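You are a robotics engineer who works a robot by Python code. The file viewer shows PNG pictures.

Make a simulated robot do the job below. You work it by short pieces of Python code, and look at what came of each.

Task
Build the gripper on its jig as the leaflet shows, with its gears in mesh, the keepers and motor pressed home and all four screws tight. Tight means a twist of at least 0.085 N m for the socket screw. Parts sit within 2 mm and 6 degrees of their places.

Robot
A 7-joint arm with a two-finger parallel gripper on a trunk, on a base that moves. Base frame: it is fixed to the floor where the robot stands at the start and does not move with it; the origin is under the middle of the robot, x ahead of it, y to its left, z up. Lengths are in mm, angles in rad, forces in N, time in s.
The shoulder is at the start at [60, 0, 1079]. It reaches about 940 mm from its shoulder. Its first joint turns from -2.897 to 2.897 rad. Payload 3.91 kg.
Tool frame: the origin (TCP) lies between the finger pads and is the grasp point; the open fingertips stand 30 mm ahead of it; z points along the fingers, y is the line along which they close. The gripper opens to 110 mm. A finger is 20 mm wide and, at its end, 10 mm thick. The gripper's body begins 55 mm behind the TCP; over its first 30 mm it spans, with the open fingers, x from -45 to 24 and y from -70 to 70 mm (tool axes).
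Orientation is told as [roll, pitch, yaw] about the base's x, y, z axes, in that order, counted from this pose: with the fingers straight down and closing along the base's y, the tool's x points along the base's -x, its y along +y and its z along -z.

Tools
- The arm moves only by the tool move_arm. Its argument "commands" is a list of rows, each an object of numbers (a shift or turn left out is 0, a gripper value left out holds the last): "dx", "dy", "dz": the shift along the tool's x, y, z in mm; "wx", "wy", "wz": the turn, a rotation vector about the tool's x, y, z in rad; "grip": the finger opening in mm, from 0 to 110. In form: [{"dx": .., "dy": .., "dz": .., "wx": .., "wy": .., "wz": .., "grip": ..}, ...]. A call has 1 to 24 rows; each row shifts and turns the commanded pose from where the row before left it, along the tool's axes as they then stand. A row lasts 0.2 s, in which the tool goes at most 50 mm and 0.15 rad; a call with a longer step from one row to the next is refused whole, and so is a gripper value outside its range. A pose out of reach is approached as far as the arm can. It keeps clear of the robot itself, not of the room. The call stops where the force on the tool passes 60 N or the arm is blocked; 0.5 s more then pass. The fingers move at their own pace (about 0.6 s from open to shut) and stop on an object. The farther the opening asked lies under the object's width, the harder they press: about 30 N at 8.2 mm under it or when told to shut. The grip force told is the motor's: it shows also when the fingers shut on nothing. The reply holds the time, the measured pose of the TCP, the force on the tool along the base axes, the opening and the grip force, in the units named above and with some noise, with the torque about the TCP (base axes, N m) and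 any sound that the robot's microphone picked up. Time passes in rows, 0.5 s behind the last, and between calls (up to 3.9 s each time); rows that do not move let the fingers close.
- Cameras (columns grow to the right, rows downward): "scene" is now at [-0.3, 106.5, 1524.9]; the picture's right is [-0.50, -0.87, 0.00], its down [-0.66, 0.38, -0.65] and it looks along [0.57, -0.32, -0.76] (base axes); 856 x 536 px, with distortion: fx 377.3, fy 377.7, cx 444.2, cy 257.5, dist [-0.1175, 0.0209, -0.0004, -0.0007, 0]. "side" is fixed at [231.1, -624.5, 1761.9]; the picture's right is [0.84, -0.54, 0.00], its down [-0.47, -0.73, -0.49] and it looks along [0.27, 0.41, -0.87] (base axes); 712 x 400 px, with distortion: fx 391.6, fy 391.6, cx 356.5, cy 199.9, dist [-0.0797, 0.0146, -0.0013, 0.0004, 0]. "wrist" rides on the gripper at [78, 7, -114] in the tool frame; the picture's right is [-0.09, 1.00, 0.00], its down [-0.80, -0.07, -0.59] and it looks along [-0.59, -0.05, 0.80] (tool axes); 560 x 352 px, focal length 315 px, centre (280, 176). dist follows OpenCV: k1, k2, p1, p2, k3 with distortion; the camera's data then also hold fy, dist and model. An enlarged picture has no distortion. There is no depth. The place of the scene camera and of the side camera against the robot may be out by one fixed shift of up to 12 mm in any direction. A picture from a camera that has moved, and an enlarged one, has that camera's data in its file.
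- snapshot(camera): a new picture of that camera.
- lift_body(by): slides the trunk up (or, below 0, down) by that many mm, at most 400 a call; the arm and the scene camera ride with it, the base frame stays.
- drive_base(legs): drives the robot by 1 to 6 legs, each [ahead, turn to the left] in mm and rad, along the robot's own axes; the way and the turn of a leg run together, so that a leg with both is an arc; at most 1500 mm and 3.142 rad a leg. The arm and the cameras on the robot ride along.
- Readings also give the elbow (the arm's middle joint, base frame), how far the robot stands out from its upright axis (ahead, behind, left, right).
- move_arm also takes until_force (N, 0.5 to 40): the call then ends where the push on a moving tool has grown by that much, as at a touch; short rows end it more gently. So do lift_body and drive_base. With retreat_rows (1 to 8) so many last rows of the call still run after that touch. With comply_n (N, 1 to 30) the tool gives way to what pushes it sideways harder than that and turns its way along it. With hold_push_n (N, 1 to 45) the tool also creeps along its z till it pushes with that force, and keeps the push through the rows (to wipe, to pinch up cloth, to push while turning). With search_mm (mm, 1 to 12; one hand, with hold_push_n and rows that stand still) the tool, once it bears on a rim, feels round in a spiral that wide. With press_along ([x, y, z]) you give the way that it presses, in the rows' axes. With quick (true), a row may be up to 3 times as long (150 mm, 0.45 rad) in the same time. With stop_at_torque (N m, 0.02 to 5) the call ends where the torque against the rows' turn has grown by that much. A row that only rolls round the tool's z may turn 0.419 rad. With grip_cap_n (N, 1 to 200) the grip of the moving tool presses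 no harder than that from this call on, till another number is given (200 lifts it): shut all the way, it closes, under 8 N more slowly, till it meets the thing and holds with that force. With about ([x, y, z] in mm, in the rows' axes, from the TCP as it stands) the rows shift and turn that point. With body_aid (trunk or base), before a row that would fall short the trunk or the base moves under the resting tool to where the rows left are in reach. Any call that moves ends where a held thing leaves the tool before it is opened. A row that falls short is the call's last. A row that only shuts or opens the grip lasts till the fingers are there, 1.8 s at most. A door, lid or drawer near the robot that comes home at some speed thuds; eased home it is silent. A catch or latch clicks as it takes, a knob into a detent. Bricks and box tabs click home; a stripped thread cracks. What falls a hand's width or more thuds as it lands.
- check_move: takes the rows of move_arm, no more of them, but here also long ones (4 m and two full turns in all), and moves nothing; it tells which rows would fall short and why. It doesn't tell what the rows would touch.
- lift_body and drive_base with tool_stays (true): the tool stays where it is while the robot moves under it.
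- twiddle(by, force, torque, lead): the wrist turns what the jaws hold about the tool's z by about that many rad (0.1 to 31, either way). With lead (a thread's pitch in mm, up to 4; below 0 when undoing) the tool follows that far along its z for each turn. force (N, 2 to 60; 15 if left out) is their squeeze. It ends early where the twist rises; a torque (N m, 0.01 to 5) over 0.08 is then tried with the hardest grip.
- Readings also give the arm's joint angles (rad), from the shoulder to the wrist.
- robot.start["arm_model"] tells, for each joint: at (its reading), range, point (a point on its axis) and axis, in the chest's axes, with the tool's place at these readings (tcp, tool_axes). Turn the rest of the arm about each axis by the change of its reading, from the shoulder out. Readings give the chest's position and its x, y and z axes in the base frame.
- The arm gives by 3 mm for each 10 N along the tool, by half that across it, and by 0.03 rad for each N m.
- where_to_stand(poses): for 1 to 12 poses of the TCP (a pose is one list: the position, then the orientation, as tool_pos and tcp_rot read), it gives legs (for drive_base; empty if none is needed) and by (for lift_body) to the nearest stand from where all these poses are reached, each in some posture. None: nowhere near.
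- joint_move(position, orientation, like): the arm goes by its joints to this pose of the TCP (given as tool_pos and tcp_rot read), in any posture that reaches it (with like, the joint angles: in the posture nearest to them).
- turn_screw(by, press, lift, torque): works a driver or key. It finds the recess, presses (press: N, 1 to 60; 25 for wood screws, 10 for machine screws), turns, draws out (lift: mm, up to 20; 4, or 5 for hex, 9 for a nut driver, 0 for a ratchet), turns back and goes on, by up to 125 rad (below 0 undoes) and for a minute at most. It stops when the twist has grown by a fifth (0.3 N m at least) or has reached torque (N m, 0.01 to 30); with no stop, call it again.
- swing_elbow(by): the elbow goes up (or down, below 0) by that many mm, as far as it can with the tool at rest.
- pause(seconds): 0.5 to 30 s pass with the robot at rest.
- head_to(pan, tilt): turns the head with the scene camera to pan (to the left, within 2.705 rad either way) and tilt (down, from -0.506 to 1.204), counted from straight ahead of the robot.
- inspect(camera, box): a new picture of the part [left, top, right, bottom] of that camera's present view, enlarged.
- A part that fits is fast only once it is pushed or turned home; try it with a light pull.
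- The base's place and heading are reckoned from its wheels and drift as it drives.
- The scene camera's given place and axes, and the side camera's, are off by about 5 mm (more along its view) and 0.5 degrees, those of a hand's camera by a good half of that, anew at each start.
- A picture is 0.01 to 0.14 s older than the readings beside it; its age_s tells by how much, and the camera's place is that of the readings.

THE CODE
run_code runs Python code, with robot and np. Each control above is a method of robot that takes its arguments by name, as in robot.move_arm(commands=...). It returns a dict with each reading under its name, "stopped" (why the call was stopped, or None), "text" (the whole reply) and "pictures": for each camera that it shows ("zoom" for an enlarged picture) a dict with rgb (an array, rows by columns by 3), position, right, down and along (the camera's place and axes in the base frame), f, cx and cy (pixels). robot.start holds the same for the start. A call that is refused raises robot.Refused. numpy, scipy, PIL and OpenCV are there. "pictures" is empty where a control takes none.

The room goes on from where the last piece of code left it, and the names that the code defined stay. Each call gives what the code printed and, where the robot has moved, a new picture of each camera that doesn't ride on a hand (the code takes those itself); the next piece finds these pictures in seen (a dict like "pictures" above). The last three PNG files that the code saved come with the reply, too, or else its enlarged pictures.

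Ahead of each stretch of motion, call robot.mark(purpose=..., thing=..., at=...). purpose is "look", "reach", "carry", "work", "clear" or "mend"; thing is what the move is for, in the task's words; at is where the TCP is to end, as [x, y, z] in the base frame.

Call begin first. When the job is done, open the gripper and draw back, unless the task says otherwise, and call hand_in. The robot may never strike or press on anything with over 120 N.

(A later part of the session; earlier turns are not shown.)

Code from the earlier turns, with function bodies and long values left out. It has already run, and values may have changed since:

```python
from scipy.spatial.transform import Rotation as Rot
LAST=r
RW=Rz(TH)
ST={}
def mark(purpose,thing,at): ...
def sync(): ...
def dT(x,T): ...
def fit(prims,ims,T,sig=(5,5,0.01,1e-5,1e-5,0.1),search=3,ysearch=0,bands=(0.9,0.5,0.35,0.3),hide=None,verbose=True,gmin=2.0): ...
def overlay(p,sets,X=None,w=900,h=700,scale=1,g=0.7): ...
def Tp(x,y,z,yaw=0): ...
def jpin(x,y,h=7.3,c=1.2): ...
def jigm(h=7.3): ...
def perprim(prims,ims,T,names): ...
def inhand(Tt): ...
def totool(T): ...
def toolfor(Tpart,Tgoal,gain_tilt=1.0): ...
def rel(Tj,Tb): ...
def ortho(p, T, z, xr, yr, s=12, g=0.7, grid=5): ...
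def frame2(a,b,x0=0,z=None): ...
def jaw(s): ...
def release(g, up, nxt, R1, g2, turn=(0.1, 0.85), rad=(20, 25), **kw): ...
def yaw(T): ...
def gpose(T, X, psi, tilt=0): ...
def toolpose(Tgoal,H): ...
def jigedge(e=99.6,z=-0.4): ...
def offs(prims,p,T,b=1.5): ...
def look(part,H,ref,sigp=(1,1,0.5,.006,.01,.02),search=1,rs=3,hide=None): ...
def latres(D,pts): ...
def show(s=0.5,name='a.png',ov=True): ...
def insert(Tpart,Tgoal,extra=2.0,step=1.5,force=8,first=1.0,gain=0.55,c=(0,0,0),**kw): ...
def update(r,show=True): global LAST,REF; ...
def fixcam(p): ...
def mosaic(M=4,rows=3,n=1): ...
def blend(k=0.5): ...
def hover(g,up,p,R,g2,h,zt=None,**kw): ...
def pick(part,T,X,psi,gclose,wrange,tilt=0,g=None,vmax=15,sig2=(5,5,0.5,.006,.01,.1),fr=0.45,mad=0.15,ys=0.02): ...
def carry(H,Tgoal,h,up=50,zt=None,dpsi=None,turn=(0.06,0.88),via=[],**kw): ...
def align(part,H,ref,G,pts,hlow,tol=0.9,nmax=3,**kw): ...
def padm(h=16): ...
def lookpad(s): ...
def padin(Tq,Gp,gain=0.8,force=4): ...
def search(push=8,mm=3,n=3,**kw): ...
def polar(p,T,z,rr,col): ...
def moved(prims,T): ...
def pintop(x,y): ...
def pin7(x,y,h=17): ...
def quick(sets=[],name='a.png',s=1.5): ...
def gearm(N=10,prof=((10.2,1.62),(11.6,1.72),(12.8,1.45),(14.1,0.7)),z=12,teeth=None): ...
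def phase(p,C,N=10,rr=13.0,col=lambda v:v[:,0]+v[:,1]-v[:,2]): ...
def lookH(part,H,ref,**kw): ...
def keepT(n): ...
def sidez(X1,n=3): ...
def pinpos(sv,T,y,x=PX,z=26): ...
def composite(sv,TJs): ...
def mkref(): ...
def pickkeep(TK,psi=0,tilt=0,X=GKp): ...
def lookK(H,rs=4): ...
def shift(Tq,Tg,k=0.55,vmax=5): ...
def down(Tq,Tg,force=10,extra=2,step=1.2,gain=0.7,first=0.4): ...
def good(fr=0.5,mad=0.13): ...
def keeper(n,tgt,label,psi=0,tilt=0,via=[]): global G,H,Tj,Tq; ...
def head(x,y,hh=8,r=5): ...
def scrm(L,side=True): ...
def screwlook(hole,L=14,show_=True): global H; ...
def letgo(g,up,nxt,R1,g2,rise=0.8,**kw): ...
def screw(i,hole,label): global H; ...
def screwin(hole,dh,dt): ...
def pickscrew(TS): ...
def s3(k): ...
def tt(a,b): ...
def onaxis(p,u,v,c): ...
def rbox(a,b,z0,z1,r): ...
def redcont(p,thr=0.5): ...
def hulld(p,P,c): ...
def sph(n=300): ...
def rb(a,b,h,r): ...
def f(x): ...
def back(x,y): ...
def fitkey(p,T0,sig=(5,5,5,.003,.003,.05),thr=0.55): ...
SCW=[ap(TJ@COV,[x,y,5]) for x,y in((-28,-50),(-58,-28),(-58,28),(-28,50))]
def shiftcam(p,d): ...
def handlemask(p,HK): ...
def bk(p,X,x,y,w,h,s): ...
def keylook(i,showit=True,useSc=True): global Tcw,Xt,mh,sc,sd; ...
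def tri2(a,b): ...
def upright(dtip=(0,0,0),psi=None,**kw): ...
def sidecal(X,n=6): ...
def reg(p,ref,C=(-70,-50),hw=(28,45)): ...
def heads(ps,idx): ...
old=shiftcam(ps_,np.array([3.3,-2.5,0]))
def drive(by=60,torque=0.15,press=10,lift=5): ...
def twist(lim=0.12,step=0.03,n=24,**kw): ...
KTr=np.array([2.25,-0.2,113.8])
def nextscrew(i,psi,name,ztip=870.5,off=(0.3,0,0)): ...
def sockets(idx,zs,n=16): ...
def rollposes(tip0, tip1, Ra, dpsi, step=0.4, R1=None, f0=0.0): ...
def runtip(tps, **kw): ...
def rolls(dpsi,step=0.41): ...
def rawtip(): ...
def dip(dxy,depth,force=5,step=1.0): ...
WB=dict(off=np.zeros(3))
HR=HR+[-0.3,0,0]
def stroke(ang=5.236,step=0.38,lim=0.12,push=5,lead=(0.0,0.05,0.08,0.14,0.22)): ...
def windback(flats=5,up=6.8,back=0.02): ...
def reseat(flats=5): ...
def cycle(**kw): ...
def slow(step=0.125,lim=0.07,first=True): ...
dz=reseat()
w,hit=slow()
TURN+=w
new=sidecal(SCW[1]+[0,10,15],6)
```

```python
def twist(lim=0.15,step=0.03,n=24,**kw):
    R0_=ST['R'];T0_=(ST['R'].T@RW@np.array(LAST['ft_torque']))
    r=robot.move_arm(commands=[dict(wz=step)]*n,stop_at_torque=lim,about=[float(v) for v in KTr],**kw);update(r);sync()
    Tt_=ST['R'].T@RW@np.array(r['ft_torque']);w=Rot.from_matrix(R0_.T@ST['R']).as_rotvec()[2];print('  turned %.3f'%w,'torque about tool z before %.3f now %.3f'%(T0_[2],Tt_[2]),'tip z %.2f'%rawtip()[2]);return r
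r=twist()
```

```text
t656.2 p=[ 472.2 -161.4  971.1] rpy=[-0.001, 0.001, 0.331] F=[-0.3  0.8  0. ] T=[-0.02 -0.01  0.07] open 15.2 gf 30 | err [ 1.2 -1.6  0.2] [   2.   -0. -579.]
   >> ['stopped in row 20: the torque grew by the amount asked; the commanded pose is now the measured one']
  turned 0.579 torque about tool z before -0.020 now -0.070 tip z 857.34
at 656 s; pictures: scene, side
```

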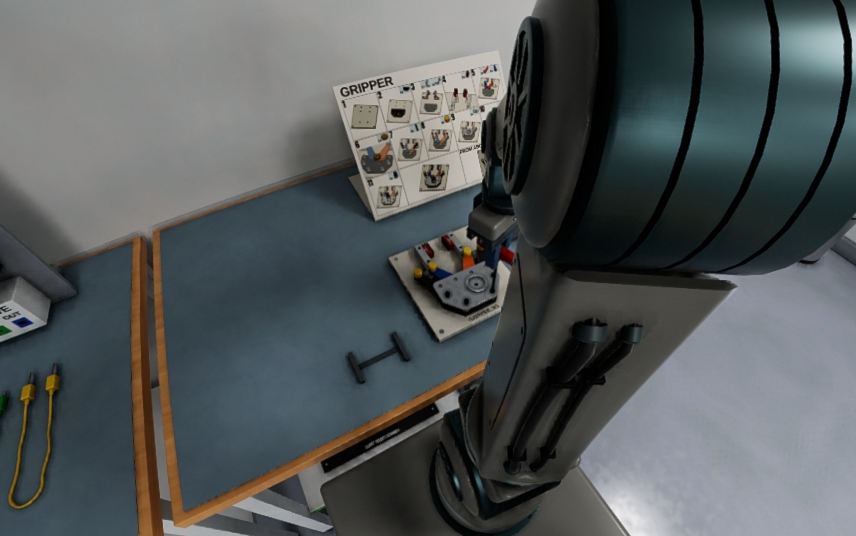

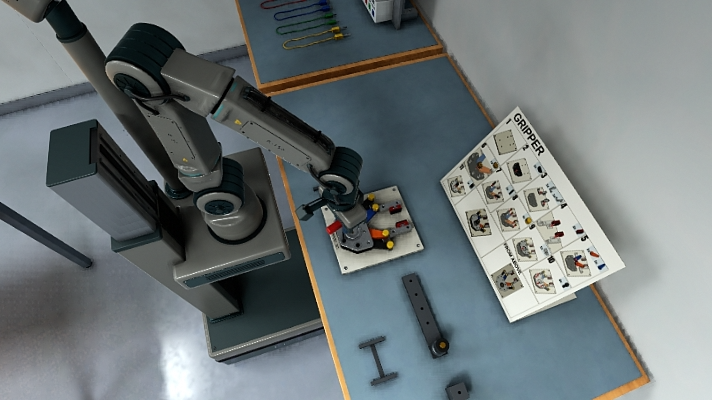

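```python
ROFF=np.array([-1.1,0.2,0])
r=nextscrew(2,np.radians(91),'third screw',ztip=870.0,off=(0.2,0,0))
print(LAST['joint angles'])
d=keylook(2)
```

```text
14 rows
t659.3 p=[ 468.5 -104.1  983.5] rpy=[0.001, -0.001, 1.587] F=[ 0.1  0.  -1.1] T=[ 0.03 -0.03 -0.03] open 15.2 gf 30 | err [-0.7 -0.2 -0.3] [ 1.  1. -1.]
raw tip - goal [-0.81 -0.07 -0.3 ]
[-0.044, -0.195, -0.433, 2.368, -0.099, 0.953, -1.899]
  wrist: n 264 mad 0.05 cover off [-0.75  0.98  0.44] [ 7. -1. 10.] tip - hole [-1.87  1.05 14.89]
   side [ 0.   -0.05  0.  ] 248
   scene [-1.35  2.48  0.  ] 219
at 659 s; pictures: scene, side, n.png, a.png
```

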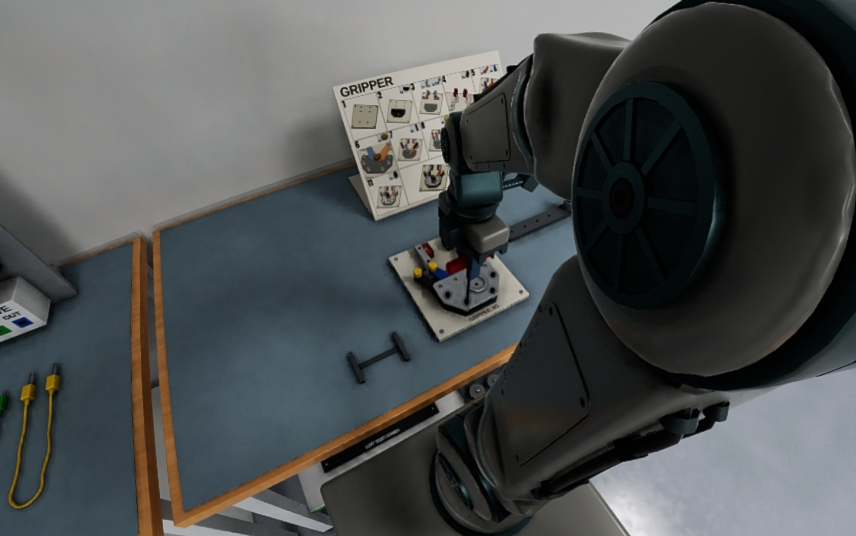

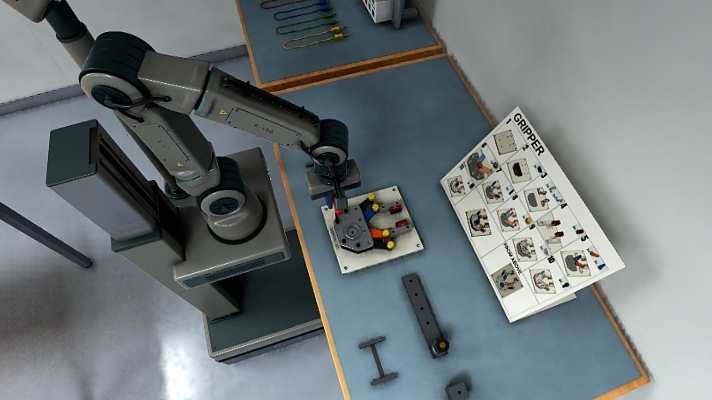

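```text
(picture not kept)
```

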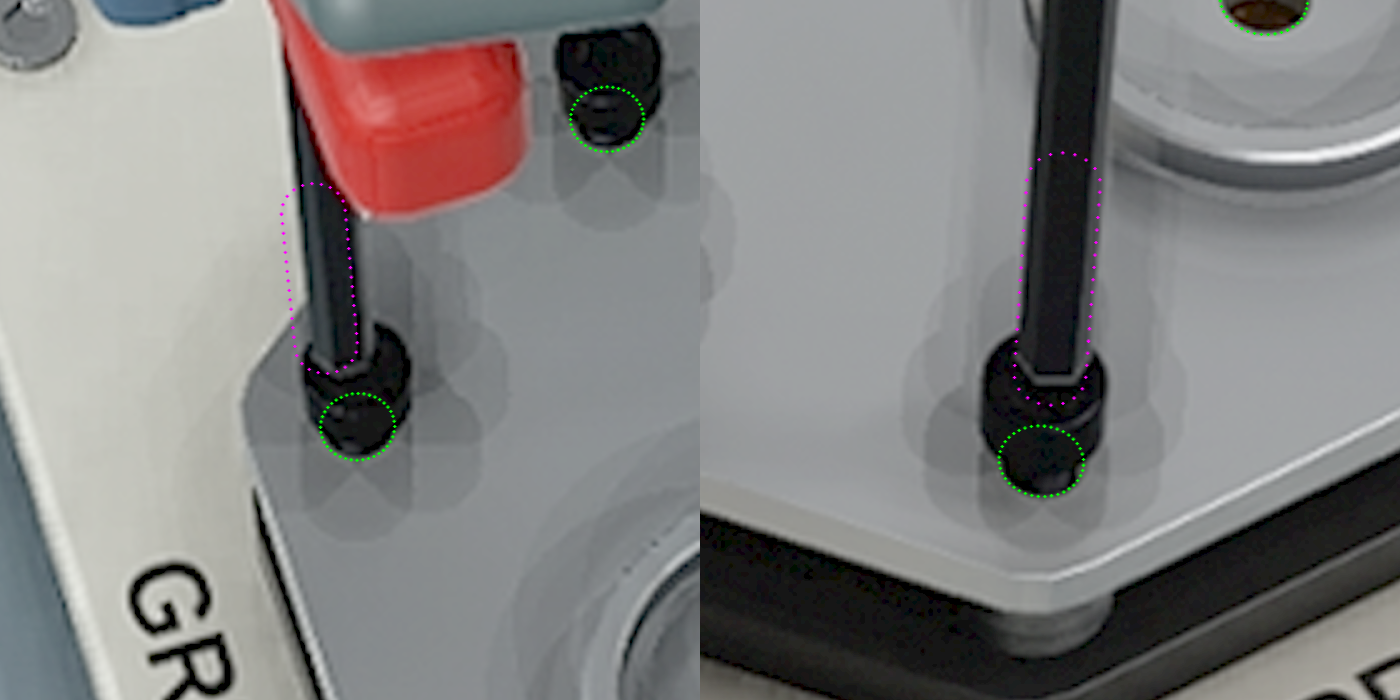

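```python
Xtip,e1=tri2((340,349),(1054,359));Xh,e2=tri2((357,367),(1044,381));dd=Xtip-Xh;print(dd,Xh-SCW[2],e1,e2)
HR=rawtip()-dd;print('head raw',HR)
mark('work','third screw',HR+[0,0,106])
r=dip(-dd[:2]*0.7,dd[2]+6.5,step=1.3)
d=keylook(2)
```

```text
[-1.26  0.01  4.45] [ 0.39  0.23 10.71] [np.float64(0.06552554855505248), np.float64(0.06552554855487135)] [np.float64(0.17975807137074815), np.float64(0.1797580713706194)]
head raw [ 469.86 -106.29  865.25]
t661.7 p=[ 469.8 -103.4  976.7] rpy=[0.005, 0.004, 1.586] F=[-0.  -0.6  0.4] T=[-0.05 -0.05  0.  ] open 15.2 gf 30 | err [0.1 0.6 4. ] [-4.  5. -2.]
   >> ['stopped in row 9: the force on the tool changed by as much as was asked']
  raw tip - head [-0.45  0.18 -2.39]
  wrist: n 260 mad 0.05 cover off [-1.33  0.93  1.29] [ 7.  0. 10.] tip - hole [-0.48  1.26  7.11]
   side [ 0.1  -0.04  0.  ] 250
   scene [-1.23  2.51  0.  ] 224
at 662 s; pictures: scene, side, n.png, a.png
```

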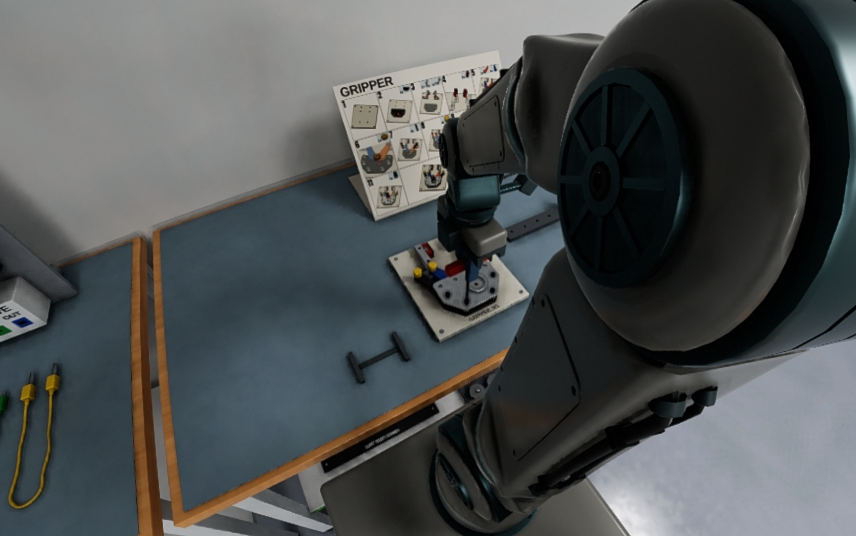

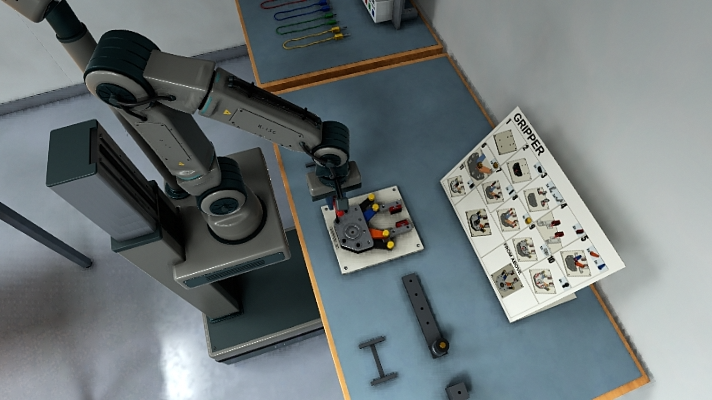

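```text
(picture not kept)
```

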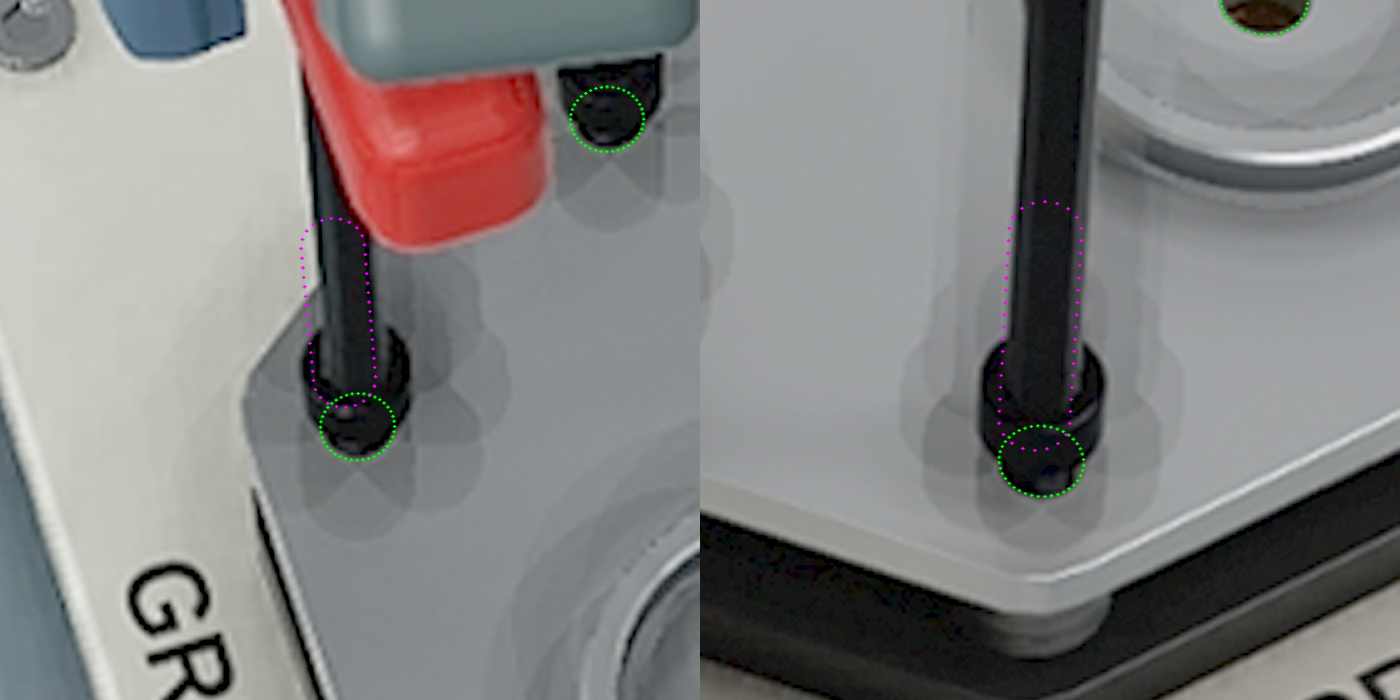

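```python
HR[:2]=HR[:2]+[-0.3,0.1];WB['off']=np.zeros(3)
r,w=stroke(2.49-LAST['joint angles'][6],step=0.33,lim=0.09);TURN=w;print('tip z',rawtip()[2])
new=sidecal(SCW[2]+[0,10,15],6);heads([new],[1,2,3])
```

```text
t665.7 p=[ 467.  -107.1  975.2] rpy=[0.005, 0.0, -2.795] F=[-1.1 -0.7  3.2] T=[-0.06  0.11  0.04] open 15.2 gf 30 | err [-1.  -0.5 -0.8] [-1. -8.  4.]
  turned 4.381 sank 1.51 raw tip - head [-0.25 -0.51 -3.9 ] q7 2.356
tip z 861.3540515092077
at 666 s; pictures: scene, side, a.png
```

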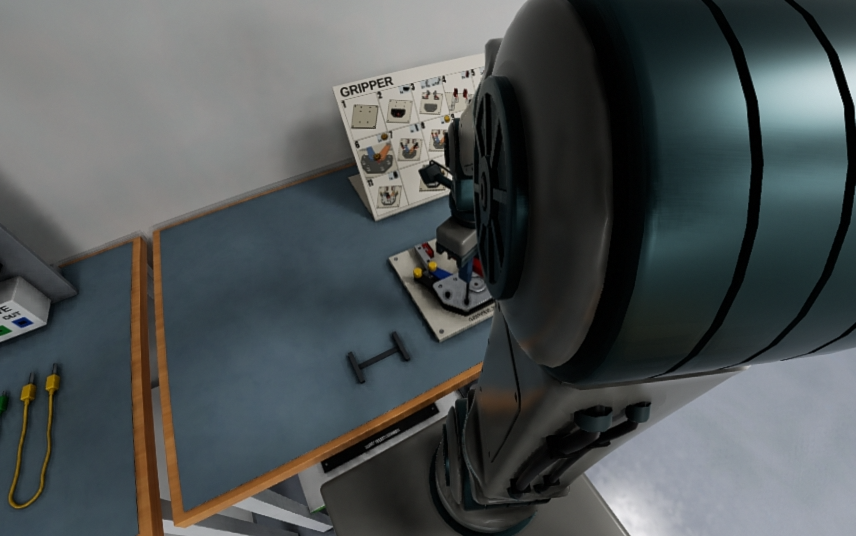

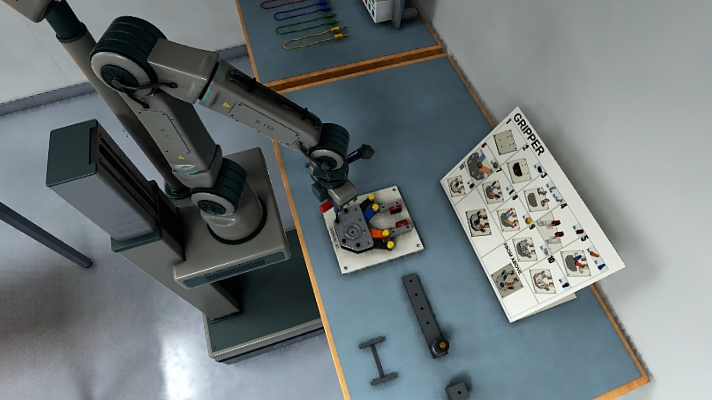

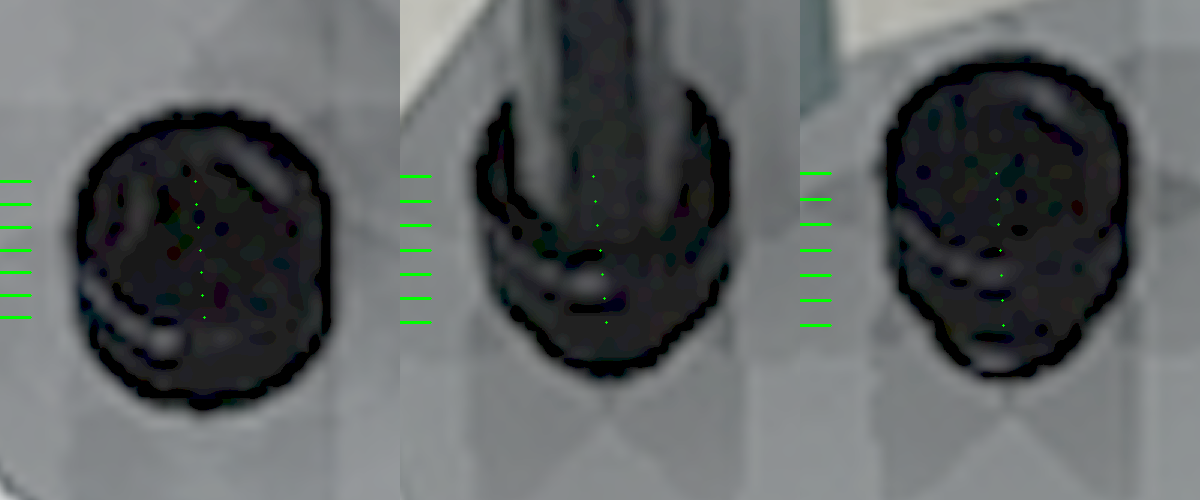

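```python
def runcycles(nmax=6):
    global TURN
    for k in range(nmax):
        dz=reseat()
        if dz>3.7 or np.linalg.norm((rawtip()-HR)[:2])>1.7: print('NOT CENTRED');return 'off'
        zb=WB['zb'];r,w=stroke(min(5.3,2.5-LAST['joint angles'][6]),lim=0.09);TURN+=w;print('  == screw sank %.2f'%(zb-rawtip()[2]),'tip z %.2f'%rawtip()[2],'turn %.1f'%TURN)
        if r['stopped']: return 'stop'
        if rawtip()[2]>zb+0.6: return 'high'
    return 'more'
res=runcycles(6);print(res)
new=sidecal(SCW[2]+[0,10,15],6);heads([new],[1,2,3])
```

```text
t669.5 p=[ 469.  -105.6  982.6] rpy=[-0.005, 0.002, 2.464] F=[ 0.1 -1.3 -0.7] T=[-0.03 -0.01 -0.04] open 15.2 gf 30 | err [ 1.3 -0.7  0.7] [ 2. -5.  3.]
  aim off [ 1.91 -0.38  0.68] q7 -2.738
t671.7 p=[ 467.3 -105.5  975.6] rpy=[-0.004, 0.004, 2.46] F=[ 0.1 -0.9  0. ] T=[-0.03 -0.02  0.03] open 15.2 gf 30 | err [ 0.1 -0.4  3.7] [-0. -3. -3.]
   >> ['stopped in row 8: the force on the tool changed by as much as was asked']
  raw tip - head [ 0.28 -0.46 -3.49]
  seated dz 0.41
t676.0 p=[ 466.7 -107.6  974.5] rpy=[-0.002, 0.008, -2.774] F=[-0.1  0.4  3.7] T=[0.05 0.   0.  ] open 15.2 gf 30 | err [-0.4  0.1 -0.3] [ 4. -1.  4.]
  turned 5.233 sank 1.09 raw tip - head [-0.04  0.16 -4.58] q7 2.318
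  == screw sank 0.68 tip z 860.67 turn 9.6
t679.9 p=[ 468.5 -104.8  981.5] rpy=[0.002, -0.002, 2.482] F=[0.3 0.5 0.1] T=[-0.01  0.01  0.  ] open 15.2 gf 30 | err [ 1.6 -0.   0.2] [-0.  3. -0.]
  aim off [0.51 0.12 0.2 ] q7 -2.745
t682.1 p=[ 466.5 -106.4  974.7] rpy=[-0.009, -0.002, 2.482] F=[0.4 1.6 0.4] T=[ 0.14 -0.06  0.03] open 15.2 gf 30 | err [-0.9 -1.5  3.3] [ 8. -6. -1.]
   >> ['stopped in row 8: the force on the tool changed by as much as was asked']
  raw tip - head [-0.71 -0.46 -4.37]
  seated dz 0.21
t686.4 p=[ 466.6 -107.1  973.8] rpy=[0.002, 0.007, -2.786] F=[0.5 1.4 4.3] T=[ 0.09 -0.12  0.04] open 15.2 gf 30 | err [ 0.3  1.5 -0. ] [-8. -3.  0.]
  turned 5.268 sank 0.86 raw tip - head [-0.08  0.14 -5.23] q7 2.339
  == screw sank 0.65 tip z 860.02 turn 14.9
t690.3 p=[ 465.1 -105.9  980.2] rpy=[0.007, -0.0, 2.466] F=[-0.4  0.5 -0.5] T=[-0.02  0.04  0.03] open 15.2 gf 30 | err [-1.6 -1.  -0.4] [-6.  5. -4.]
  aim off [-3.08 -1.57 -0.39] q7 -2.723
t692.1 p=[ 468.3 -104.2  975.4] rpy=[0.014, -0.002, 2.467] F=[-1.   0.3 -0.9] T=[-0.01 -0.01 -0.03] open 15.2 gf 30 | err [0.5 0.2 4.4] [-7.  8. -1.]
   >> ['stopped in row 7: the force on the tool changed by as much as was asked']
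  raw tip - head [-0.53 -0.34 -3.63]
  seated dz 1.60
t696.2 p=[ 468.3 -106.5  973.1] rpy=[0.004, -0.015, -2.751] F=[-1.3 -2.   2.9] T=[-0.13  0.12  0.03] open 15.2 gf 30 | err [ 0.1 -0.  -1.6] [1. 2. 2.]
  turned 5.217 sank 2.39 raw tip - head [-0.62 -0.31 -6.01] q7 2.339
  == screw sank 0.78 tip z 859.24 turn 20.1
t700.1 p=[ 467.7 -103.9  978.3] rpy=[-0.004, 0.005, 2.508] F=[0.3 0.4 0.3] T=[-0.03 -0.03 -0.04] open 15.2 gf 30 | err [-0.2  0.4 -1.6] [ 0. -6.  3.]
  aim off [ 0.8   1.13 -1.57] q7 -2.758
t701.9 p=[ 467.  -104.7  973.1] rpy=[-0.005, 0.005, 2.504] F=[-0.8 -0.1 -0.3] T=[ 0.03  0.02 -0.04] open 15.2 gf 30 | err [-0.4  0.1  2.3] [ 1. -4. -2.]
   >> ['stopped in row 6: the force on the tool changed by as much as was asked']
  raw tip - head [ 0.16  0.41 -5.93]
  seated dz 0.08
t706.2 p=[ 467.5 -107.7  972.2] rpy=[0.001, 0.006, -2.759] F=[0.4 0.5 3. ] T=[-0.02  0.04  0.01] open 15.2 gf 29 | err [ 0.6 -0.8 -0.1] [ 1.  1. -1.]
  turned 5.264 sank 0.95 raw tip - head [ 0.67 -0.26 -6.88] q7 2.32
  == screw sank 0.87 tip z 858.37 turn 25.4
t709.9 p=[ 470.4 -104.2  978.8] rpy=[0.003, -0.007, 2.498] F=[-0.   0.1 -0.4] T=[-0.02 -0.01  0.  ] open 15.2 gf 30 | err [ 2.8  0.5 -0.2] [2. 8. 1.]
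  aim off [ 1.86  1.03 -0.2 ] q7 -2.768
t712.0 p=[ 468.3 -105.1  971.8] rpy=[0.001, -0.007, 2.495] F=[ 0.4 -0.1  0.6] T=[ 0.07 -0.01 -0.03] open 15.2 gf 30 | err [ 0.4 -0.   2.5] [ 2.  2. -3.]
   >> ['stopped in row 7: the force on the tool changed by as much as was asked']
  raw tip - head [-0.04  0.28 -7.29]
  seated dz -0.41
t716.2 p=[ 467.5 -108.1  971.4] rpy=[-0.009, -0.002, -2.777] F=[-0.5  2.4  2.2] T=[ 0.16 -0.05 -0.04] open 15.2 gf 30 | err [-0.6 -0.8  0.4] [ 4. -1.  3.]
  turned 5.271 sank 0.40 raw tip - head [-0.63 -0.01 -7.69] q7 2.335
  == screw sank 0.81 tip z 857.56 turn 30.6
t720.1 p=[ 466.8 -105.4  977.4] rpy=[-0.001, 0.003, 2.482] F=[ 0.   1.  -0.9] T=[-0.   -0.03  0.01] open 15.2 gf 30 | err [-0.1 -0.3 -0.7] [-1. -3.  3.]
  aim off [-0.54 -0.52 -0.72] q7 -2.742
t722.2 p=[ 467.  -104.8  971. ] rpy=[-0.002, 0.003, 2.478] F=[ 0.5  0.5 -0.1] T=[ 0.02 -0.03 -0.01] open 15.2 gf 30 | err [-0.2  0.2  2.2] [-0. -2. -3.]
   >> ['stopped in row 7: the force on the tool changed by as much as was asked']
  raw tip - head [-0.24  0.14 -8.08]
  seated dz -0.39
t724.8 p=[ 470.9 -104.5  970.8] rpy=[-0.006, -0.0, 0.694] F=[-0.6  0.   0.8] T=[0.01 0.   0.  ] open 15.2 gf 30 | err [4.  2.5 0.6] [   10.    -7. -2826.]
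   >> ['stopped in row 10: the torque grew by the amount asked; the commanded pose is now the measured one']
  turned 1.784 sank 0.20 raw tip - head [ 0.15 -0.38 -8.28] q7 -1.025
  == screw sank 0.59 tip z 856.97 turn 32.4
stop
at 725 s; pictures: scene, side, a.png
```

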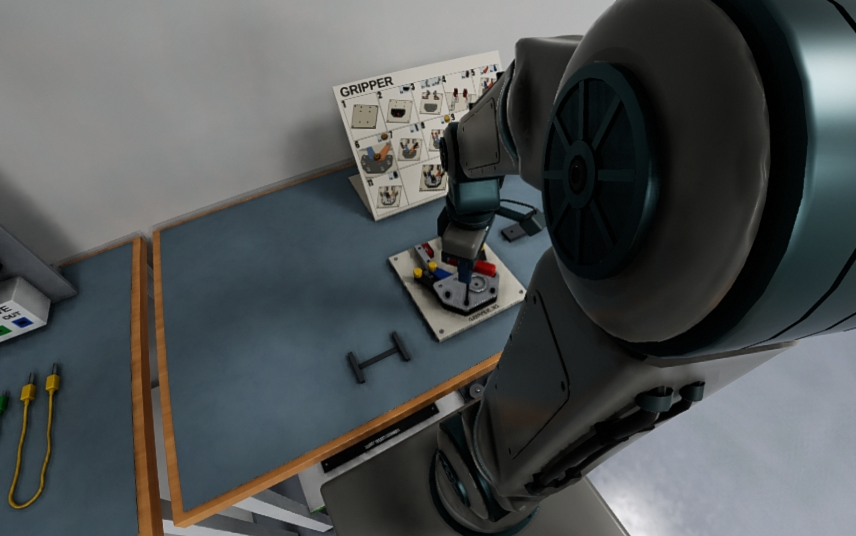

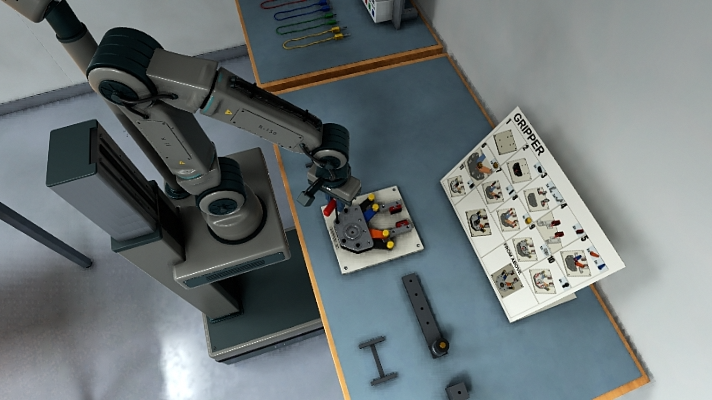

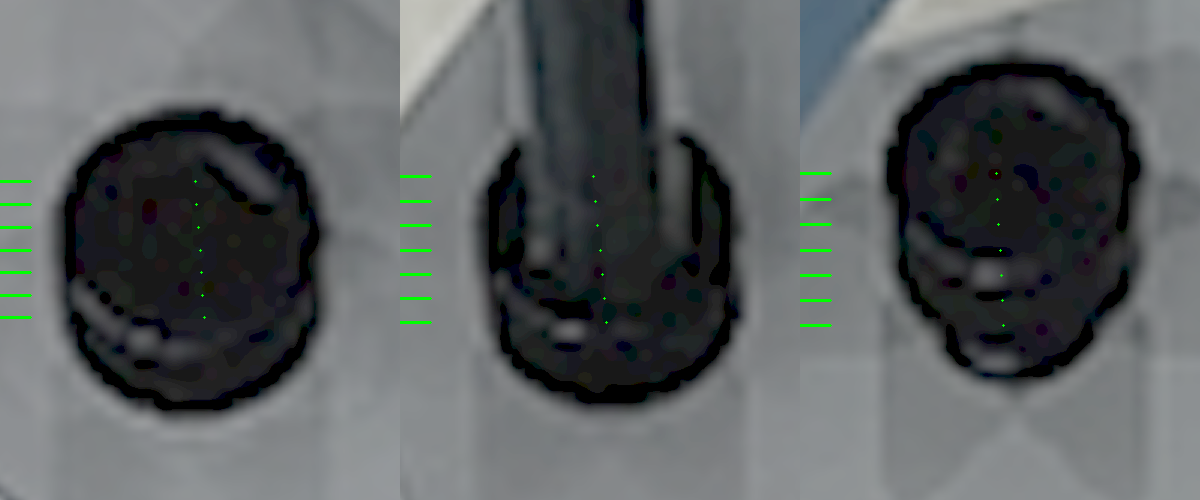

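```python
r=twist(step=0.04)
```

```text
t727.9 p=[ 471.2 -104.8  970.4] rpy=[-0.003, -0.001, 0.368] F=[-0.4 -0.3  0.2] T=[0.03 0.01 0.07] open 15.2 gf 30 | err [ 0.4 -0.4 -0.4] [   3.    1. -326.]
   >> ['stopped in row 9: the torque grew by the amount asked; the commanded pose is now the measured one']
  turned 0.326 torque about tool z before 0.000 now -0.070 tip z 856.59
at 728 s; pictures: scene, side
```

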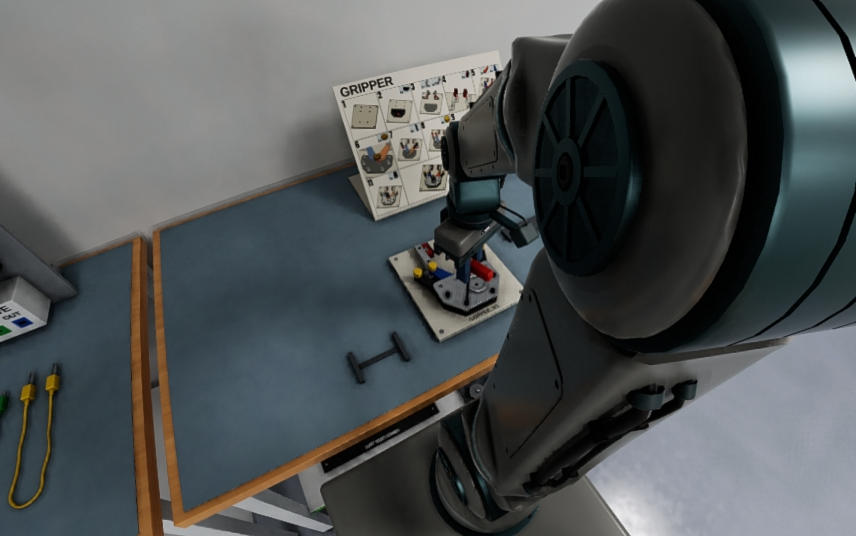

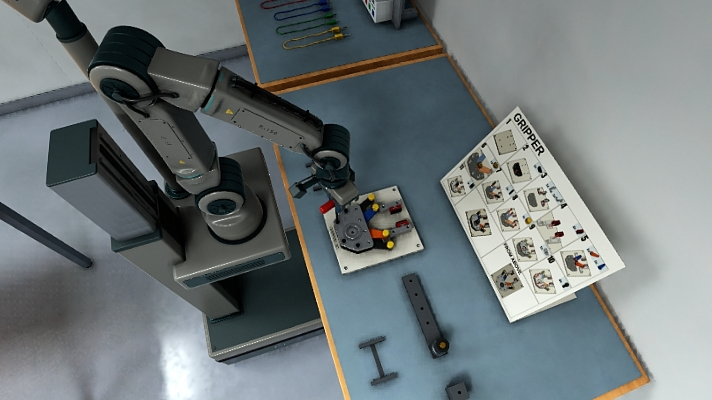

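```python
ROFF=np.array([-0.8,0.0,0])
r=nextscrew(3,np.radians(145.5),'fourth screw',ztip=870.0,off=(0.3,0,0))
print(LAST['joint angles'])
d=keylook(3)
```

```text
20 rows
t732.3 p=[498.  -83.1 984.9] rpy=[0.003, -0.001, 2.54] F=[-0.4  0.3 -1.2] T=[-0.01 -0.    0.04] open 15.2 gf 30 | err [ 0.4 -0.1  1.1] [-2.  2.  1.]
raw tip - goal [ 0.18 -0.33  1.07]
[-0.274, -0.147, -0.56, 2.316, -0.098, 0.953, -2.754]
  wrist: n 193 mad 0.05 cover off [-1.99  0.7   2.12] [ 8. -5.  7.] tip - hole [-0.45 -0.74 14.42]
   side [-0.02 -0.35  0.  ] 188
   scene [-1.22  2.42  0.  ] 219
at 732 s; pictures: scene, side, n.png, a.png
```

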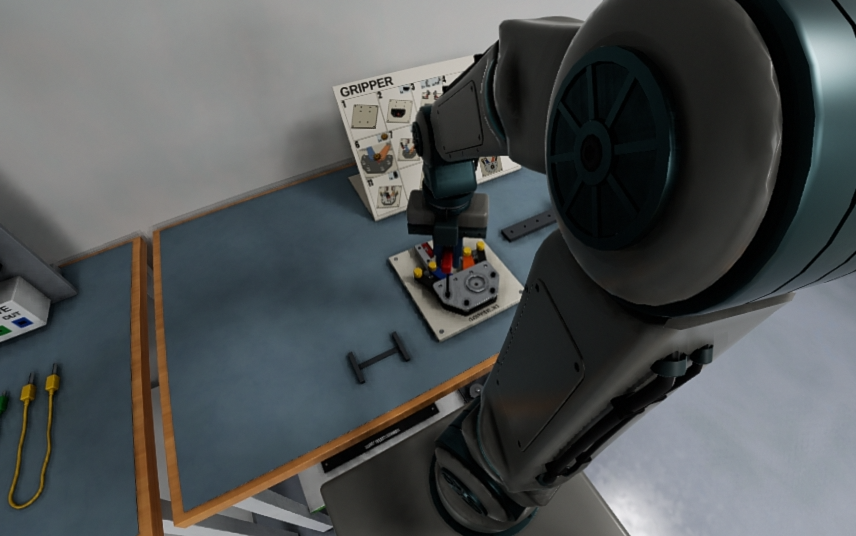

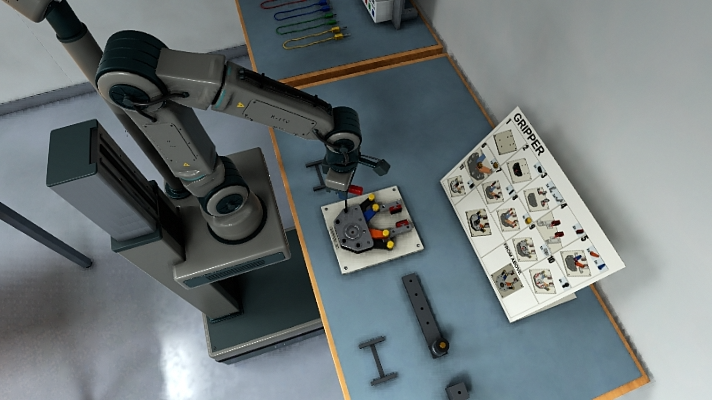

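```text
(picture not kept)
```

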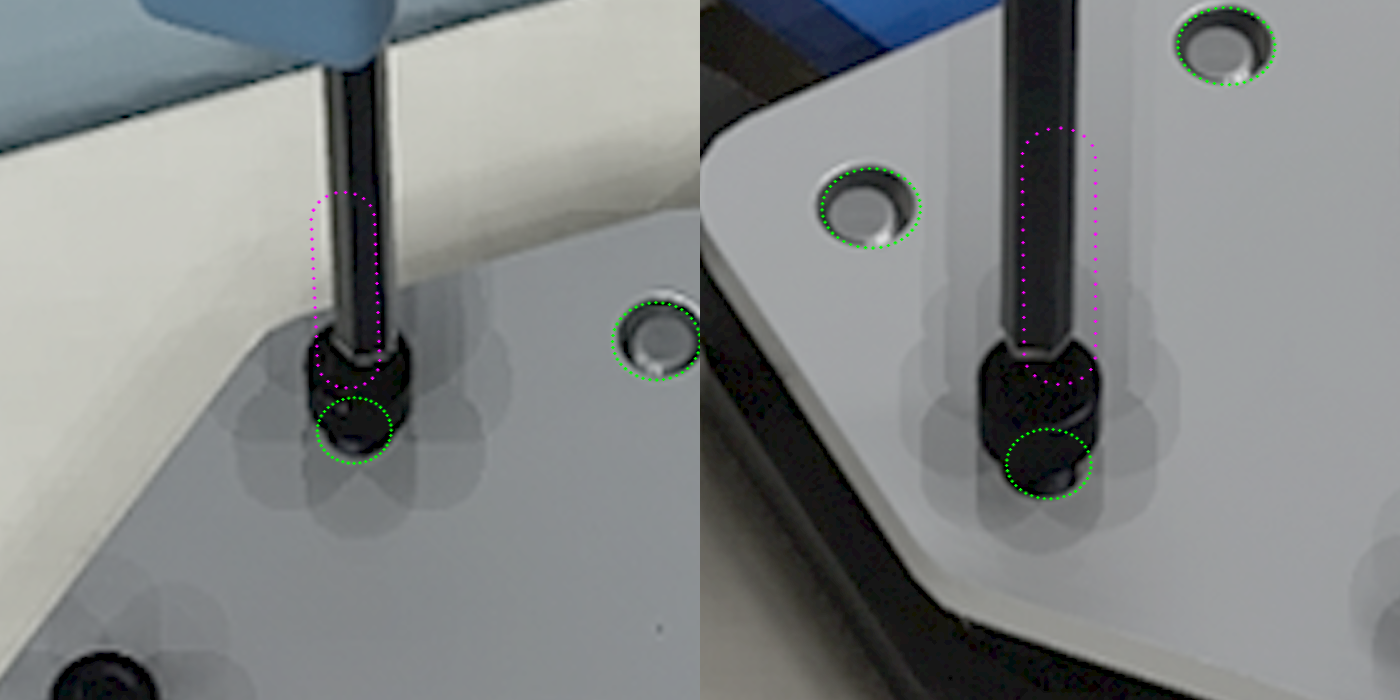

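```python
Xtip,e1=tri2((366,338),(1037,331));Xh,e2=tri2((359,366),(1040,382));dd=Xtip-Xh;print(dd,Xh-SCW[3],e1,e2)
HR=rawtip()-dd;print('head raw',HR)
mark('work','fourth screw',HR+[0,0,106])
r=dip(-dd[:2]*0.7,dd[2]+6.5,step=1.3)
if np.linalg.norm((rawtip()-HR)[:2])<1.3 and rawtip()[2]<866.3:
    WB['off']=np.zeros(3);r,w=stroke(5.24,step=0.33,lim=0.09);TURN=w;print('tip z',rawtip()[2])
new=sidecal(SCW[2]+[0,10,15],6);heads([new],[1,2,3])
```

```text
[ 0.77 -0.25  5.4 ] [ 0.78  0.53 10.38] [np.float64(0.019257971716955757), np.float64(0.01925797171687664)] [np.float64(0.15009213416127318), np.float64(0.15009213416123074)]
head raw [499.02 -84.21 865.67]
t734.8 p=[496.8 -83.1 975.9] rpy=[0.001, 0.001, 2.54] F=[0.4 1.3 1.2] T=[-0.01 -0.05 -0.02] open 15.2 gf 30 | err [-0.5 -0.2  3.5] [-0. -1. -0.]
   >> ['stopped in row 10: the force on the tool changed by as much as was asked']
  raw tip - head [-0.17 -0.16 -3.54]
t739.2 p=[496.7 -85.5 974.5] rpy=[0.003, 0.006, -2.705] F=[1.7 0.2 3.7] T=[ 0.18 -0.2   0.  ] open 15.2 gf 30 | err [-0.2 -0.1 -0.6] [ 1. -6. -5.]
  turned 5.245 sank 1.41 raw tip - head [ 0.35 -0.2  -4.94] q7 2.391
tip z 860.728341531276
at 739 s; pictures: scene, side, a.png
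```

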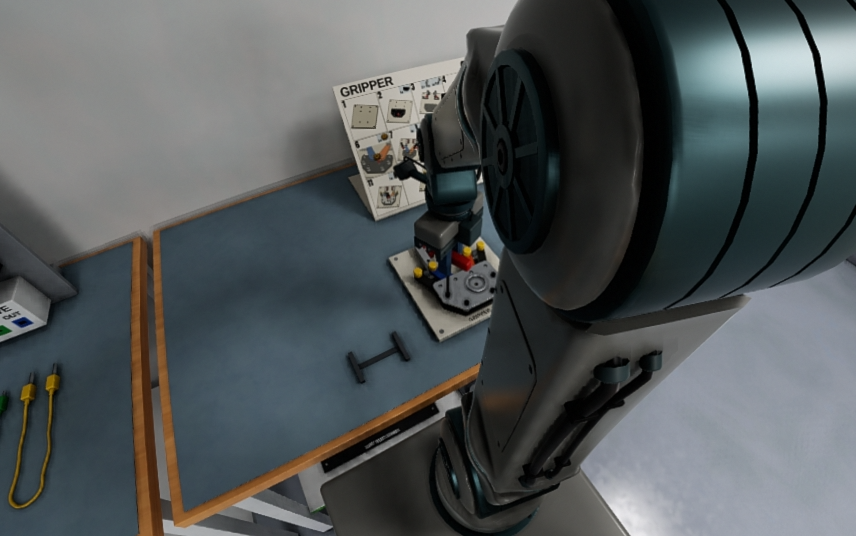

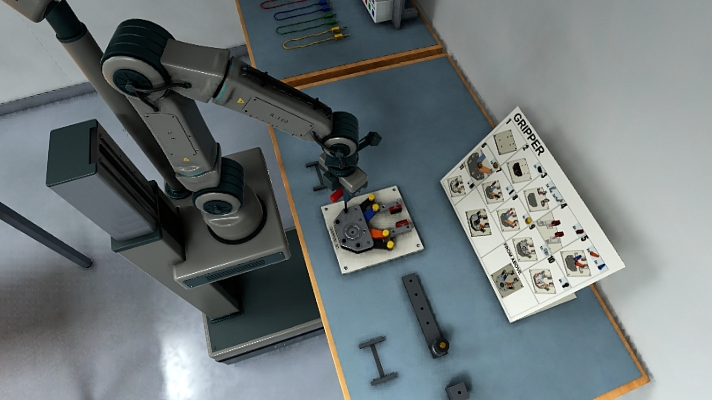

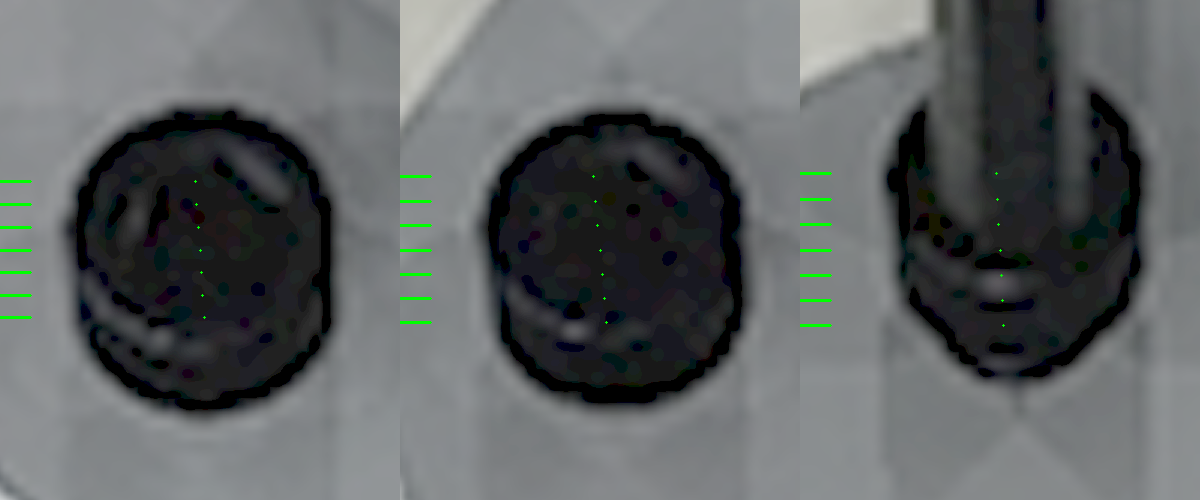

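```python
HR[:2]+=[0.1,-0.2]
res=runcycles(6);print(res)
if res=='stop' and rawtip()[2]<857.5 and LAST['joint angles'][6]<2.1: r=twist(step=0.04)
new=sidecal(SCW[2]+[0,10,15],6);heads([new],[1,2,3])
```

```text
t743.0 p=[496.5 -84.7 982.3] rpy=[0.004, 0.001, 2.55] F=[-1.7  0.4 -1.3] T=[ 0.03 -0.01  0.  ] open 15.2 gf 30 | err [-0.6 -1.4  1. ] [-4.  1. -1.]
  aim off [-0.74 -1.83  0.97] q7 -2.772
t745.1 p=[496.7 -83.4 975. ] rpy=[-0.0, 0.007, 2.553] F=[ 1.  -0.3  0.8] T=[-0.03 -0.03 -0.06] open 15.2 gf 30 | err [-0.6 -0.5  3.9] [-2. -7.  3.]
   >> ['stopped in row 8: the force on the tool changed by as much as was asked']
  raw tip - head [ 0.25 -0.5  -4.47]
  seated dz 0.47
t749.4 p=[497.4 -85.3 973.7] rpy=[0.002, -0.006, -2.728] F=[ 0.1 -2.   2.2] T=[-0.16 -0.    0.05] open 15.2 gf 30 | err [ 0.7  0.2 -0.4] [-0. 11. -1.]
  turned 5.281 sank 1.27 raw tip - head [-0.22 -0.28 -5.75] q7 2.421
  == screw sank 0.80 tip z 859.92 turn 10.5
t753.3 p=[497.  -81.8 980.7] rpy=[-0.0, -0.008, 2.523] F=[-0.1 -0.2 -0.2] T=[0.02 0.01 0.01] open 15.2 gf 30 | err [-0.5  0.7  0.1] [ 5.  6. -5.]
  aim off [-0.91  2.01  0.12] q7 -2.763
t755.5 p=[496.9 -83.1 974.3] rpy=[-0.002, 0.002, 2.527] F=[ 1.1 -0.5  0.9] T=[-0.06 -0.14 -0.01] open 15.2 gf 30 | err [-0.9  0.3  3.6] [-2. -6.  1.]
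   >> ['stopped in row 8: the force on the tool changed by as much as was asked']
  raw tip - head [ 0.02  0.24 -5.2 ]
  seated dz 0.55
t759.9 p=[498.1 -85.6 973.3] rpy=[-0.005, -0.007, -2.748] F=[0.5 0.3 2.9] T=[-0.11 -0.1  -0.02] open 15.2 gf 30 | err [ 1.2 -0.3 -0.2] [ 1. 11. -5.]
  turned 5.275 sank 1.02 raw tip - head [ 0.01  0.02 -6.22] q7 2.431
  == screw sank 0.47 tip z 859.45 turn 15.8
t763.8 p=[497.4 -84.1 979.7] rpy=[0.001, -0.006, 2.5] F=[ 1.1 -0.3 -0.6] T=[0.03 0.01 0.01] open 15.2 gf 30 | err [-0.4 -0.8 -0.4] [ 3.  6. -7.]
  aim off [-0.39 -0.51 -0.38] q7 -2.751
t766.0 p=[497.8 -83.6 973.3] rpy=[0.002, -0.007, 2.503] F=[0.5 0.4 1.3] T=[ 0.06 -0.06 -0.01] open 15.2 gf 30 | err [-0.1 -0.2  2.8] [ 0.  4. -1.]
   >> ['stopped in row 7: the force on the tool changed by as much as was asked']
  raw tip - head [-0.22 -0.19 -6.21]
  seated dz 0.00
t770.3 p=[497.6 -86.2 972.5] rpy=[-0.009, -0.004, -2.756] F=[-0.1  1.1  3.9] T=[ 0.1 -0.   0. ] open 15.2 gf 30 | err [-0.1 -0.3  0. ] [ 5.  0. -3.]
  turned 5.259 sank 0.80 raw tip - head [-0.36  0.06 -7.01] q7 2.431
  == screw sank 0.80 tip z 858.66 turn 21.1
t774.2 p=[498.  -82.2 979.3] rpy=[0.004, -0.0, 2.502] F=[ 0.1  0.2 -0.9] T=[0.01 0.01 0.  ] open 15.2 gf 30 | err [-0.   0.8  0.1] [-3.  3.  3.]
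  aim off [0.51 0.68 0.09] q7 -2.737
t776.4 p=[497.9 -84.8 972.3] rpy=[-0.007, -0.012, 2.501] F=[-0.6  1.1  0.6] T=[ 0.21  0.06 -0.01] open 15.2 gf 30 | err [ 0.2 -1.7  2.8] [14.  5.  0.]
   >> ['stopped in row 8: the force on the tool changed by as much as was asked']
  raw tip - head [ 0.03 -0.09 -7.23]
  seated dz -0.22
t780.8 p=[497.3 -86.5 971.6] rpy=[-0.004, -0.0, -2.776] F=[0.2 2.3 2.2] T=[ 0.23 -0.   -0.02] open 15.2 gf 30 | err [-0.5  0.4  0.2] [-9. -4. -4.]
  turned 5.277 sank 0.66 raw tip - head [ 0.02 -0.74 -7.89] q7 2.449
  == screw sank 0.87 tip z 857.79 turn 26.3
t784.6 p=[497.5 -85.1 977.1] rpy=[0.004, 0.011, 2.477] F=[ 0.1 -0.5  0. ] T=[0.01 0.   0.02] open 15.2 gf 30 | err [-0.4 -1.8 -1.3] [-10.  -6.  -3.]
  aim off [ 0.96 -3.04 -1.28] q7 -2.71
t786.7 p=[496.7 -82.6 971.5] rpy=[0.004, 0.01, 2.475] F=[-0.2  0.4  0.3] T=[-0.    0.04  0.  ] open 15.2 gf 30 | err [-0.4 -0.2  2.3] [-4. -2. -4.]
   >> ['stopped in row 7: the force on the tool changed by as much as was asked']
  raw tip - head [ 0.1  -0.47 -7.91]
  seated dz -0.03
t791.0 p=[497.1 -85.4 970.8] rpy=[0.012, -0.0, -2.73] F=[-0.5 -1.2  3.2] T=[ 0.   -0.04  0.02] open 15.2 gf 30 | err [ 0.4 -0.4  0.1] [-2.  1. -3.]
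  turned 5.205 sank 0.75 raw tip - head [ 0.43 -1.1  -8.66] q7 2.424
  == screw sank 0.77 tip z 857.01 turn 31.5
t794.9 p=[496.6 -81.9 977. ] rpy=[0.004, 0.002, 2.525] F=[-0.1 -1.2 -0.6] T=[-0.01  0.03  0.  ] open 15.2 gf 30 | err [-0.8  0.3 -0.6] [-4.  1. -1.]
  aim off [-0.63  0.95 -0.63] q7 -2.761
t796.5 p=[498.4 -82.7 973.6] rpy=[0.009, 0.0, 2.526] F=[ 0.4 -0.6  0.3] T=[-0.06  0.02 -0.01] open 15.2 gf 30 | err [ 1.  -0.1  5.5] [-5.  4.  0.]
   >> ['stopped in row 6: the force on the tool changed by as much as was asked']
  raw tip - head [ 0.67 -0.25 -5.84]
  seated dz 2.82
t798.5 p=[500.4 -81.2 970.6] rpy=[0.005, 0.007, 1.746] F=[ 0.1 -0.1 -0.9] T=[-0.01 -0.    0.01] open 15.2 gf 29 | err [ 2.1  3.7 -2.2] [   -9.   -14. -1802.]
   >> ['stopped in row 7: the torque grew by the amount asked; the commanded pose is now the measured one']
  turned 0.780 sank 2.97 raw tip - head [ 1.46  0.14 -8.81] q7 -1.991
  == screw sank 0.15 tip z 856.86 turn 32.3
stop
t801.8 p=[500.5 -82.4 971.4] rpy=[-0.001, -0.009, 1.391] F=[0.8 0.2 0.9] T=[0.04 0.02 0.02] open 15.2 gf 30 | err [ 0.  -1.2  0.7] [  16.   -6. -355.]
   >> ['stopped in row 11: the torque grew by the amount asked; the commanded pose is now the measured one']
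  turned 0.355 torque about tool z before -0.010 now -0.020 tip z 857.57
at 802 s; pictures: scene, side, a.png
```

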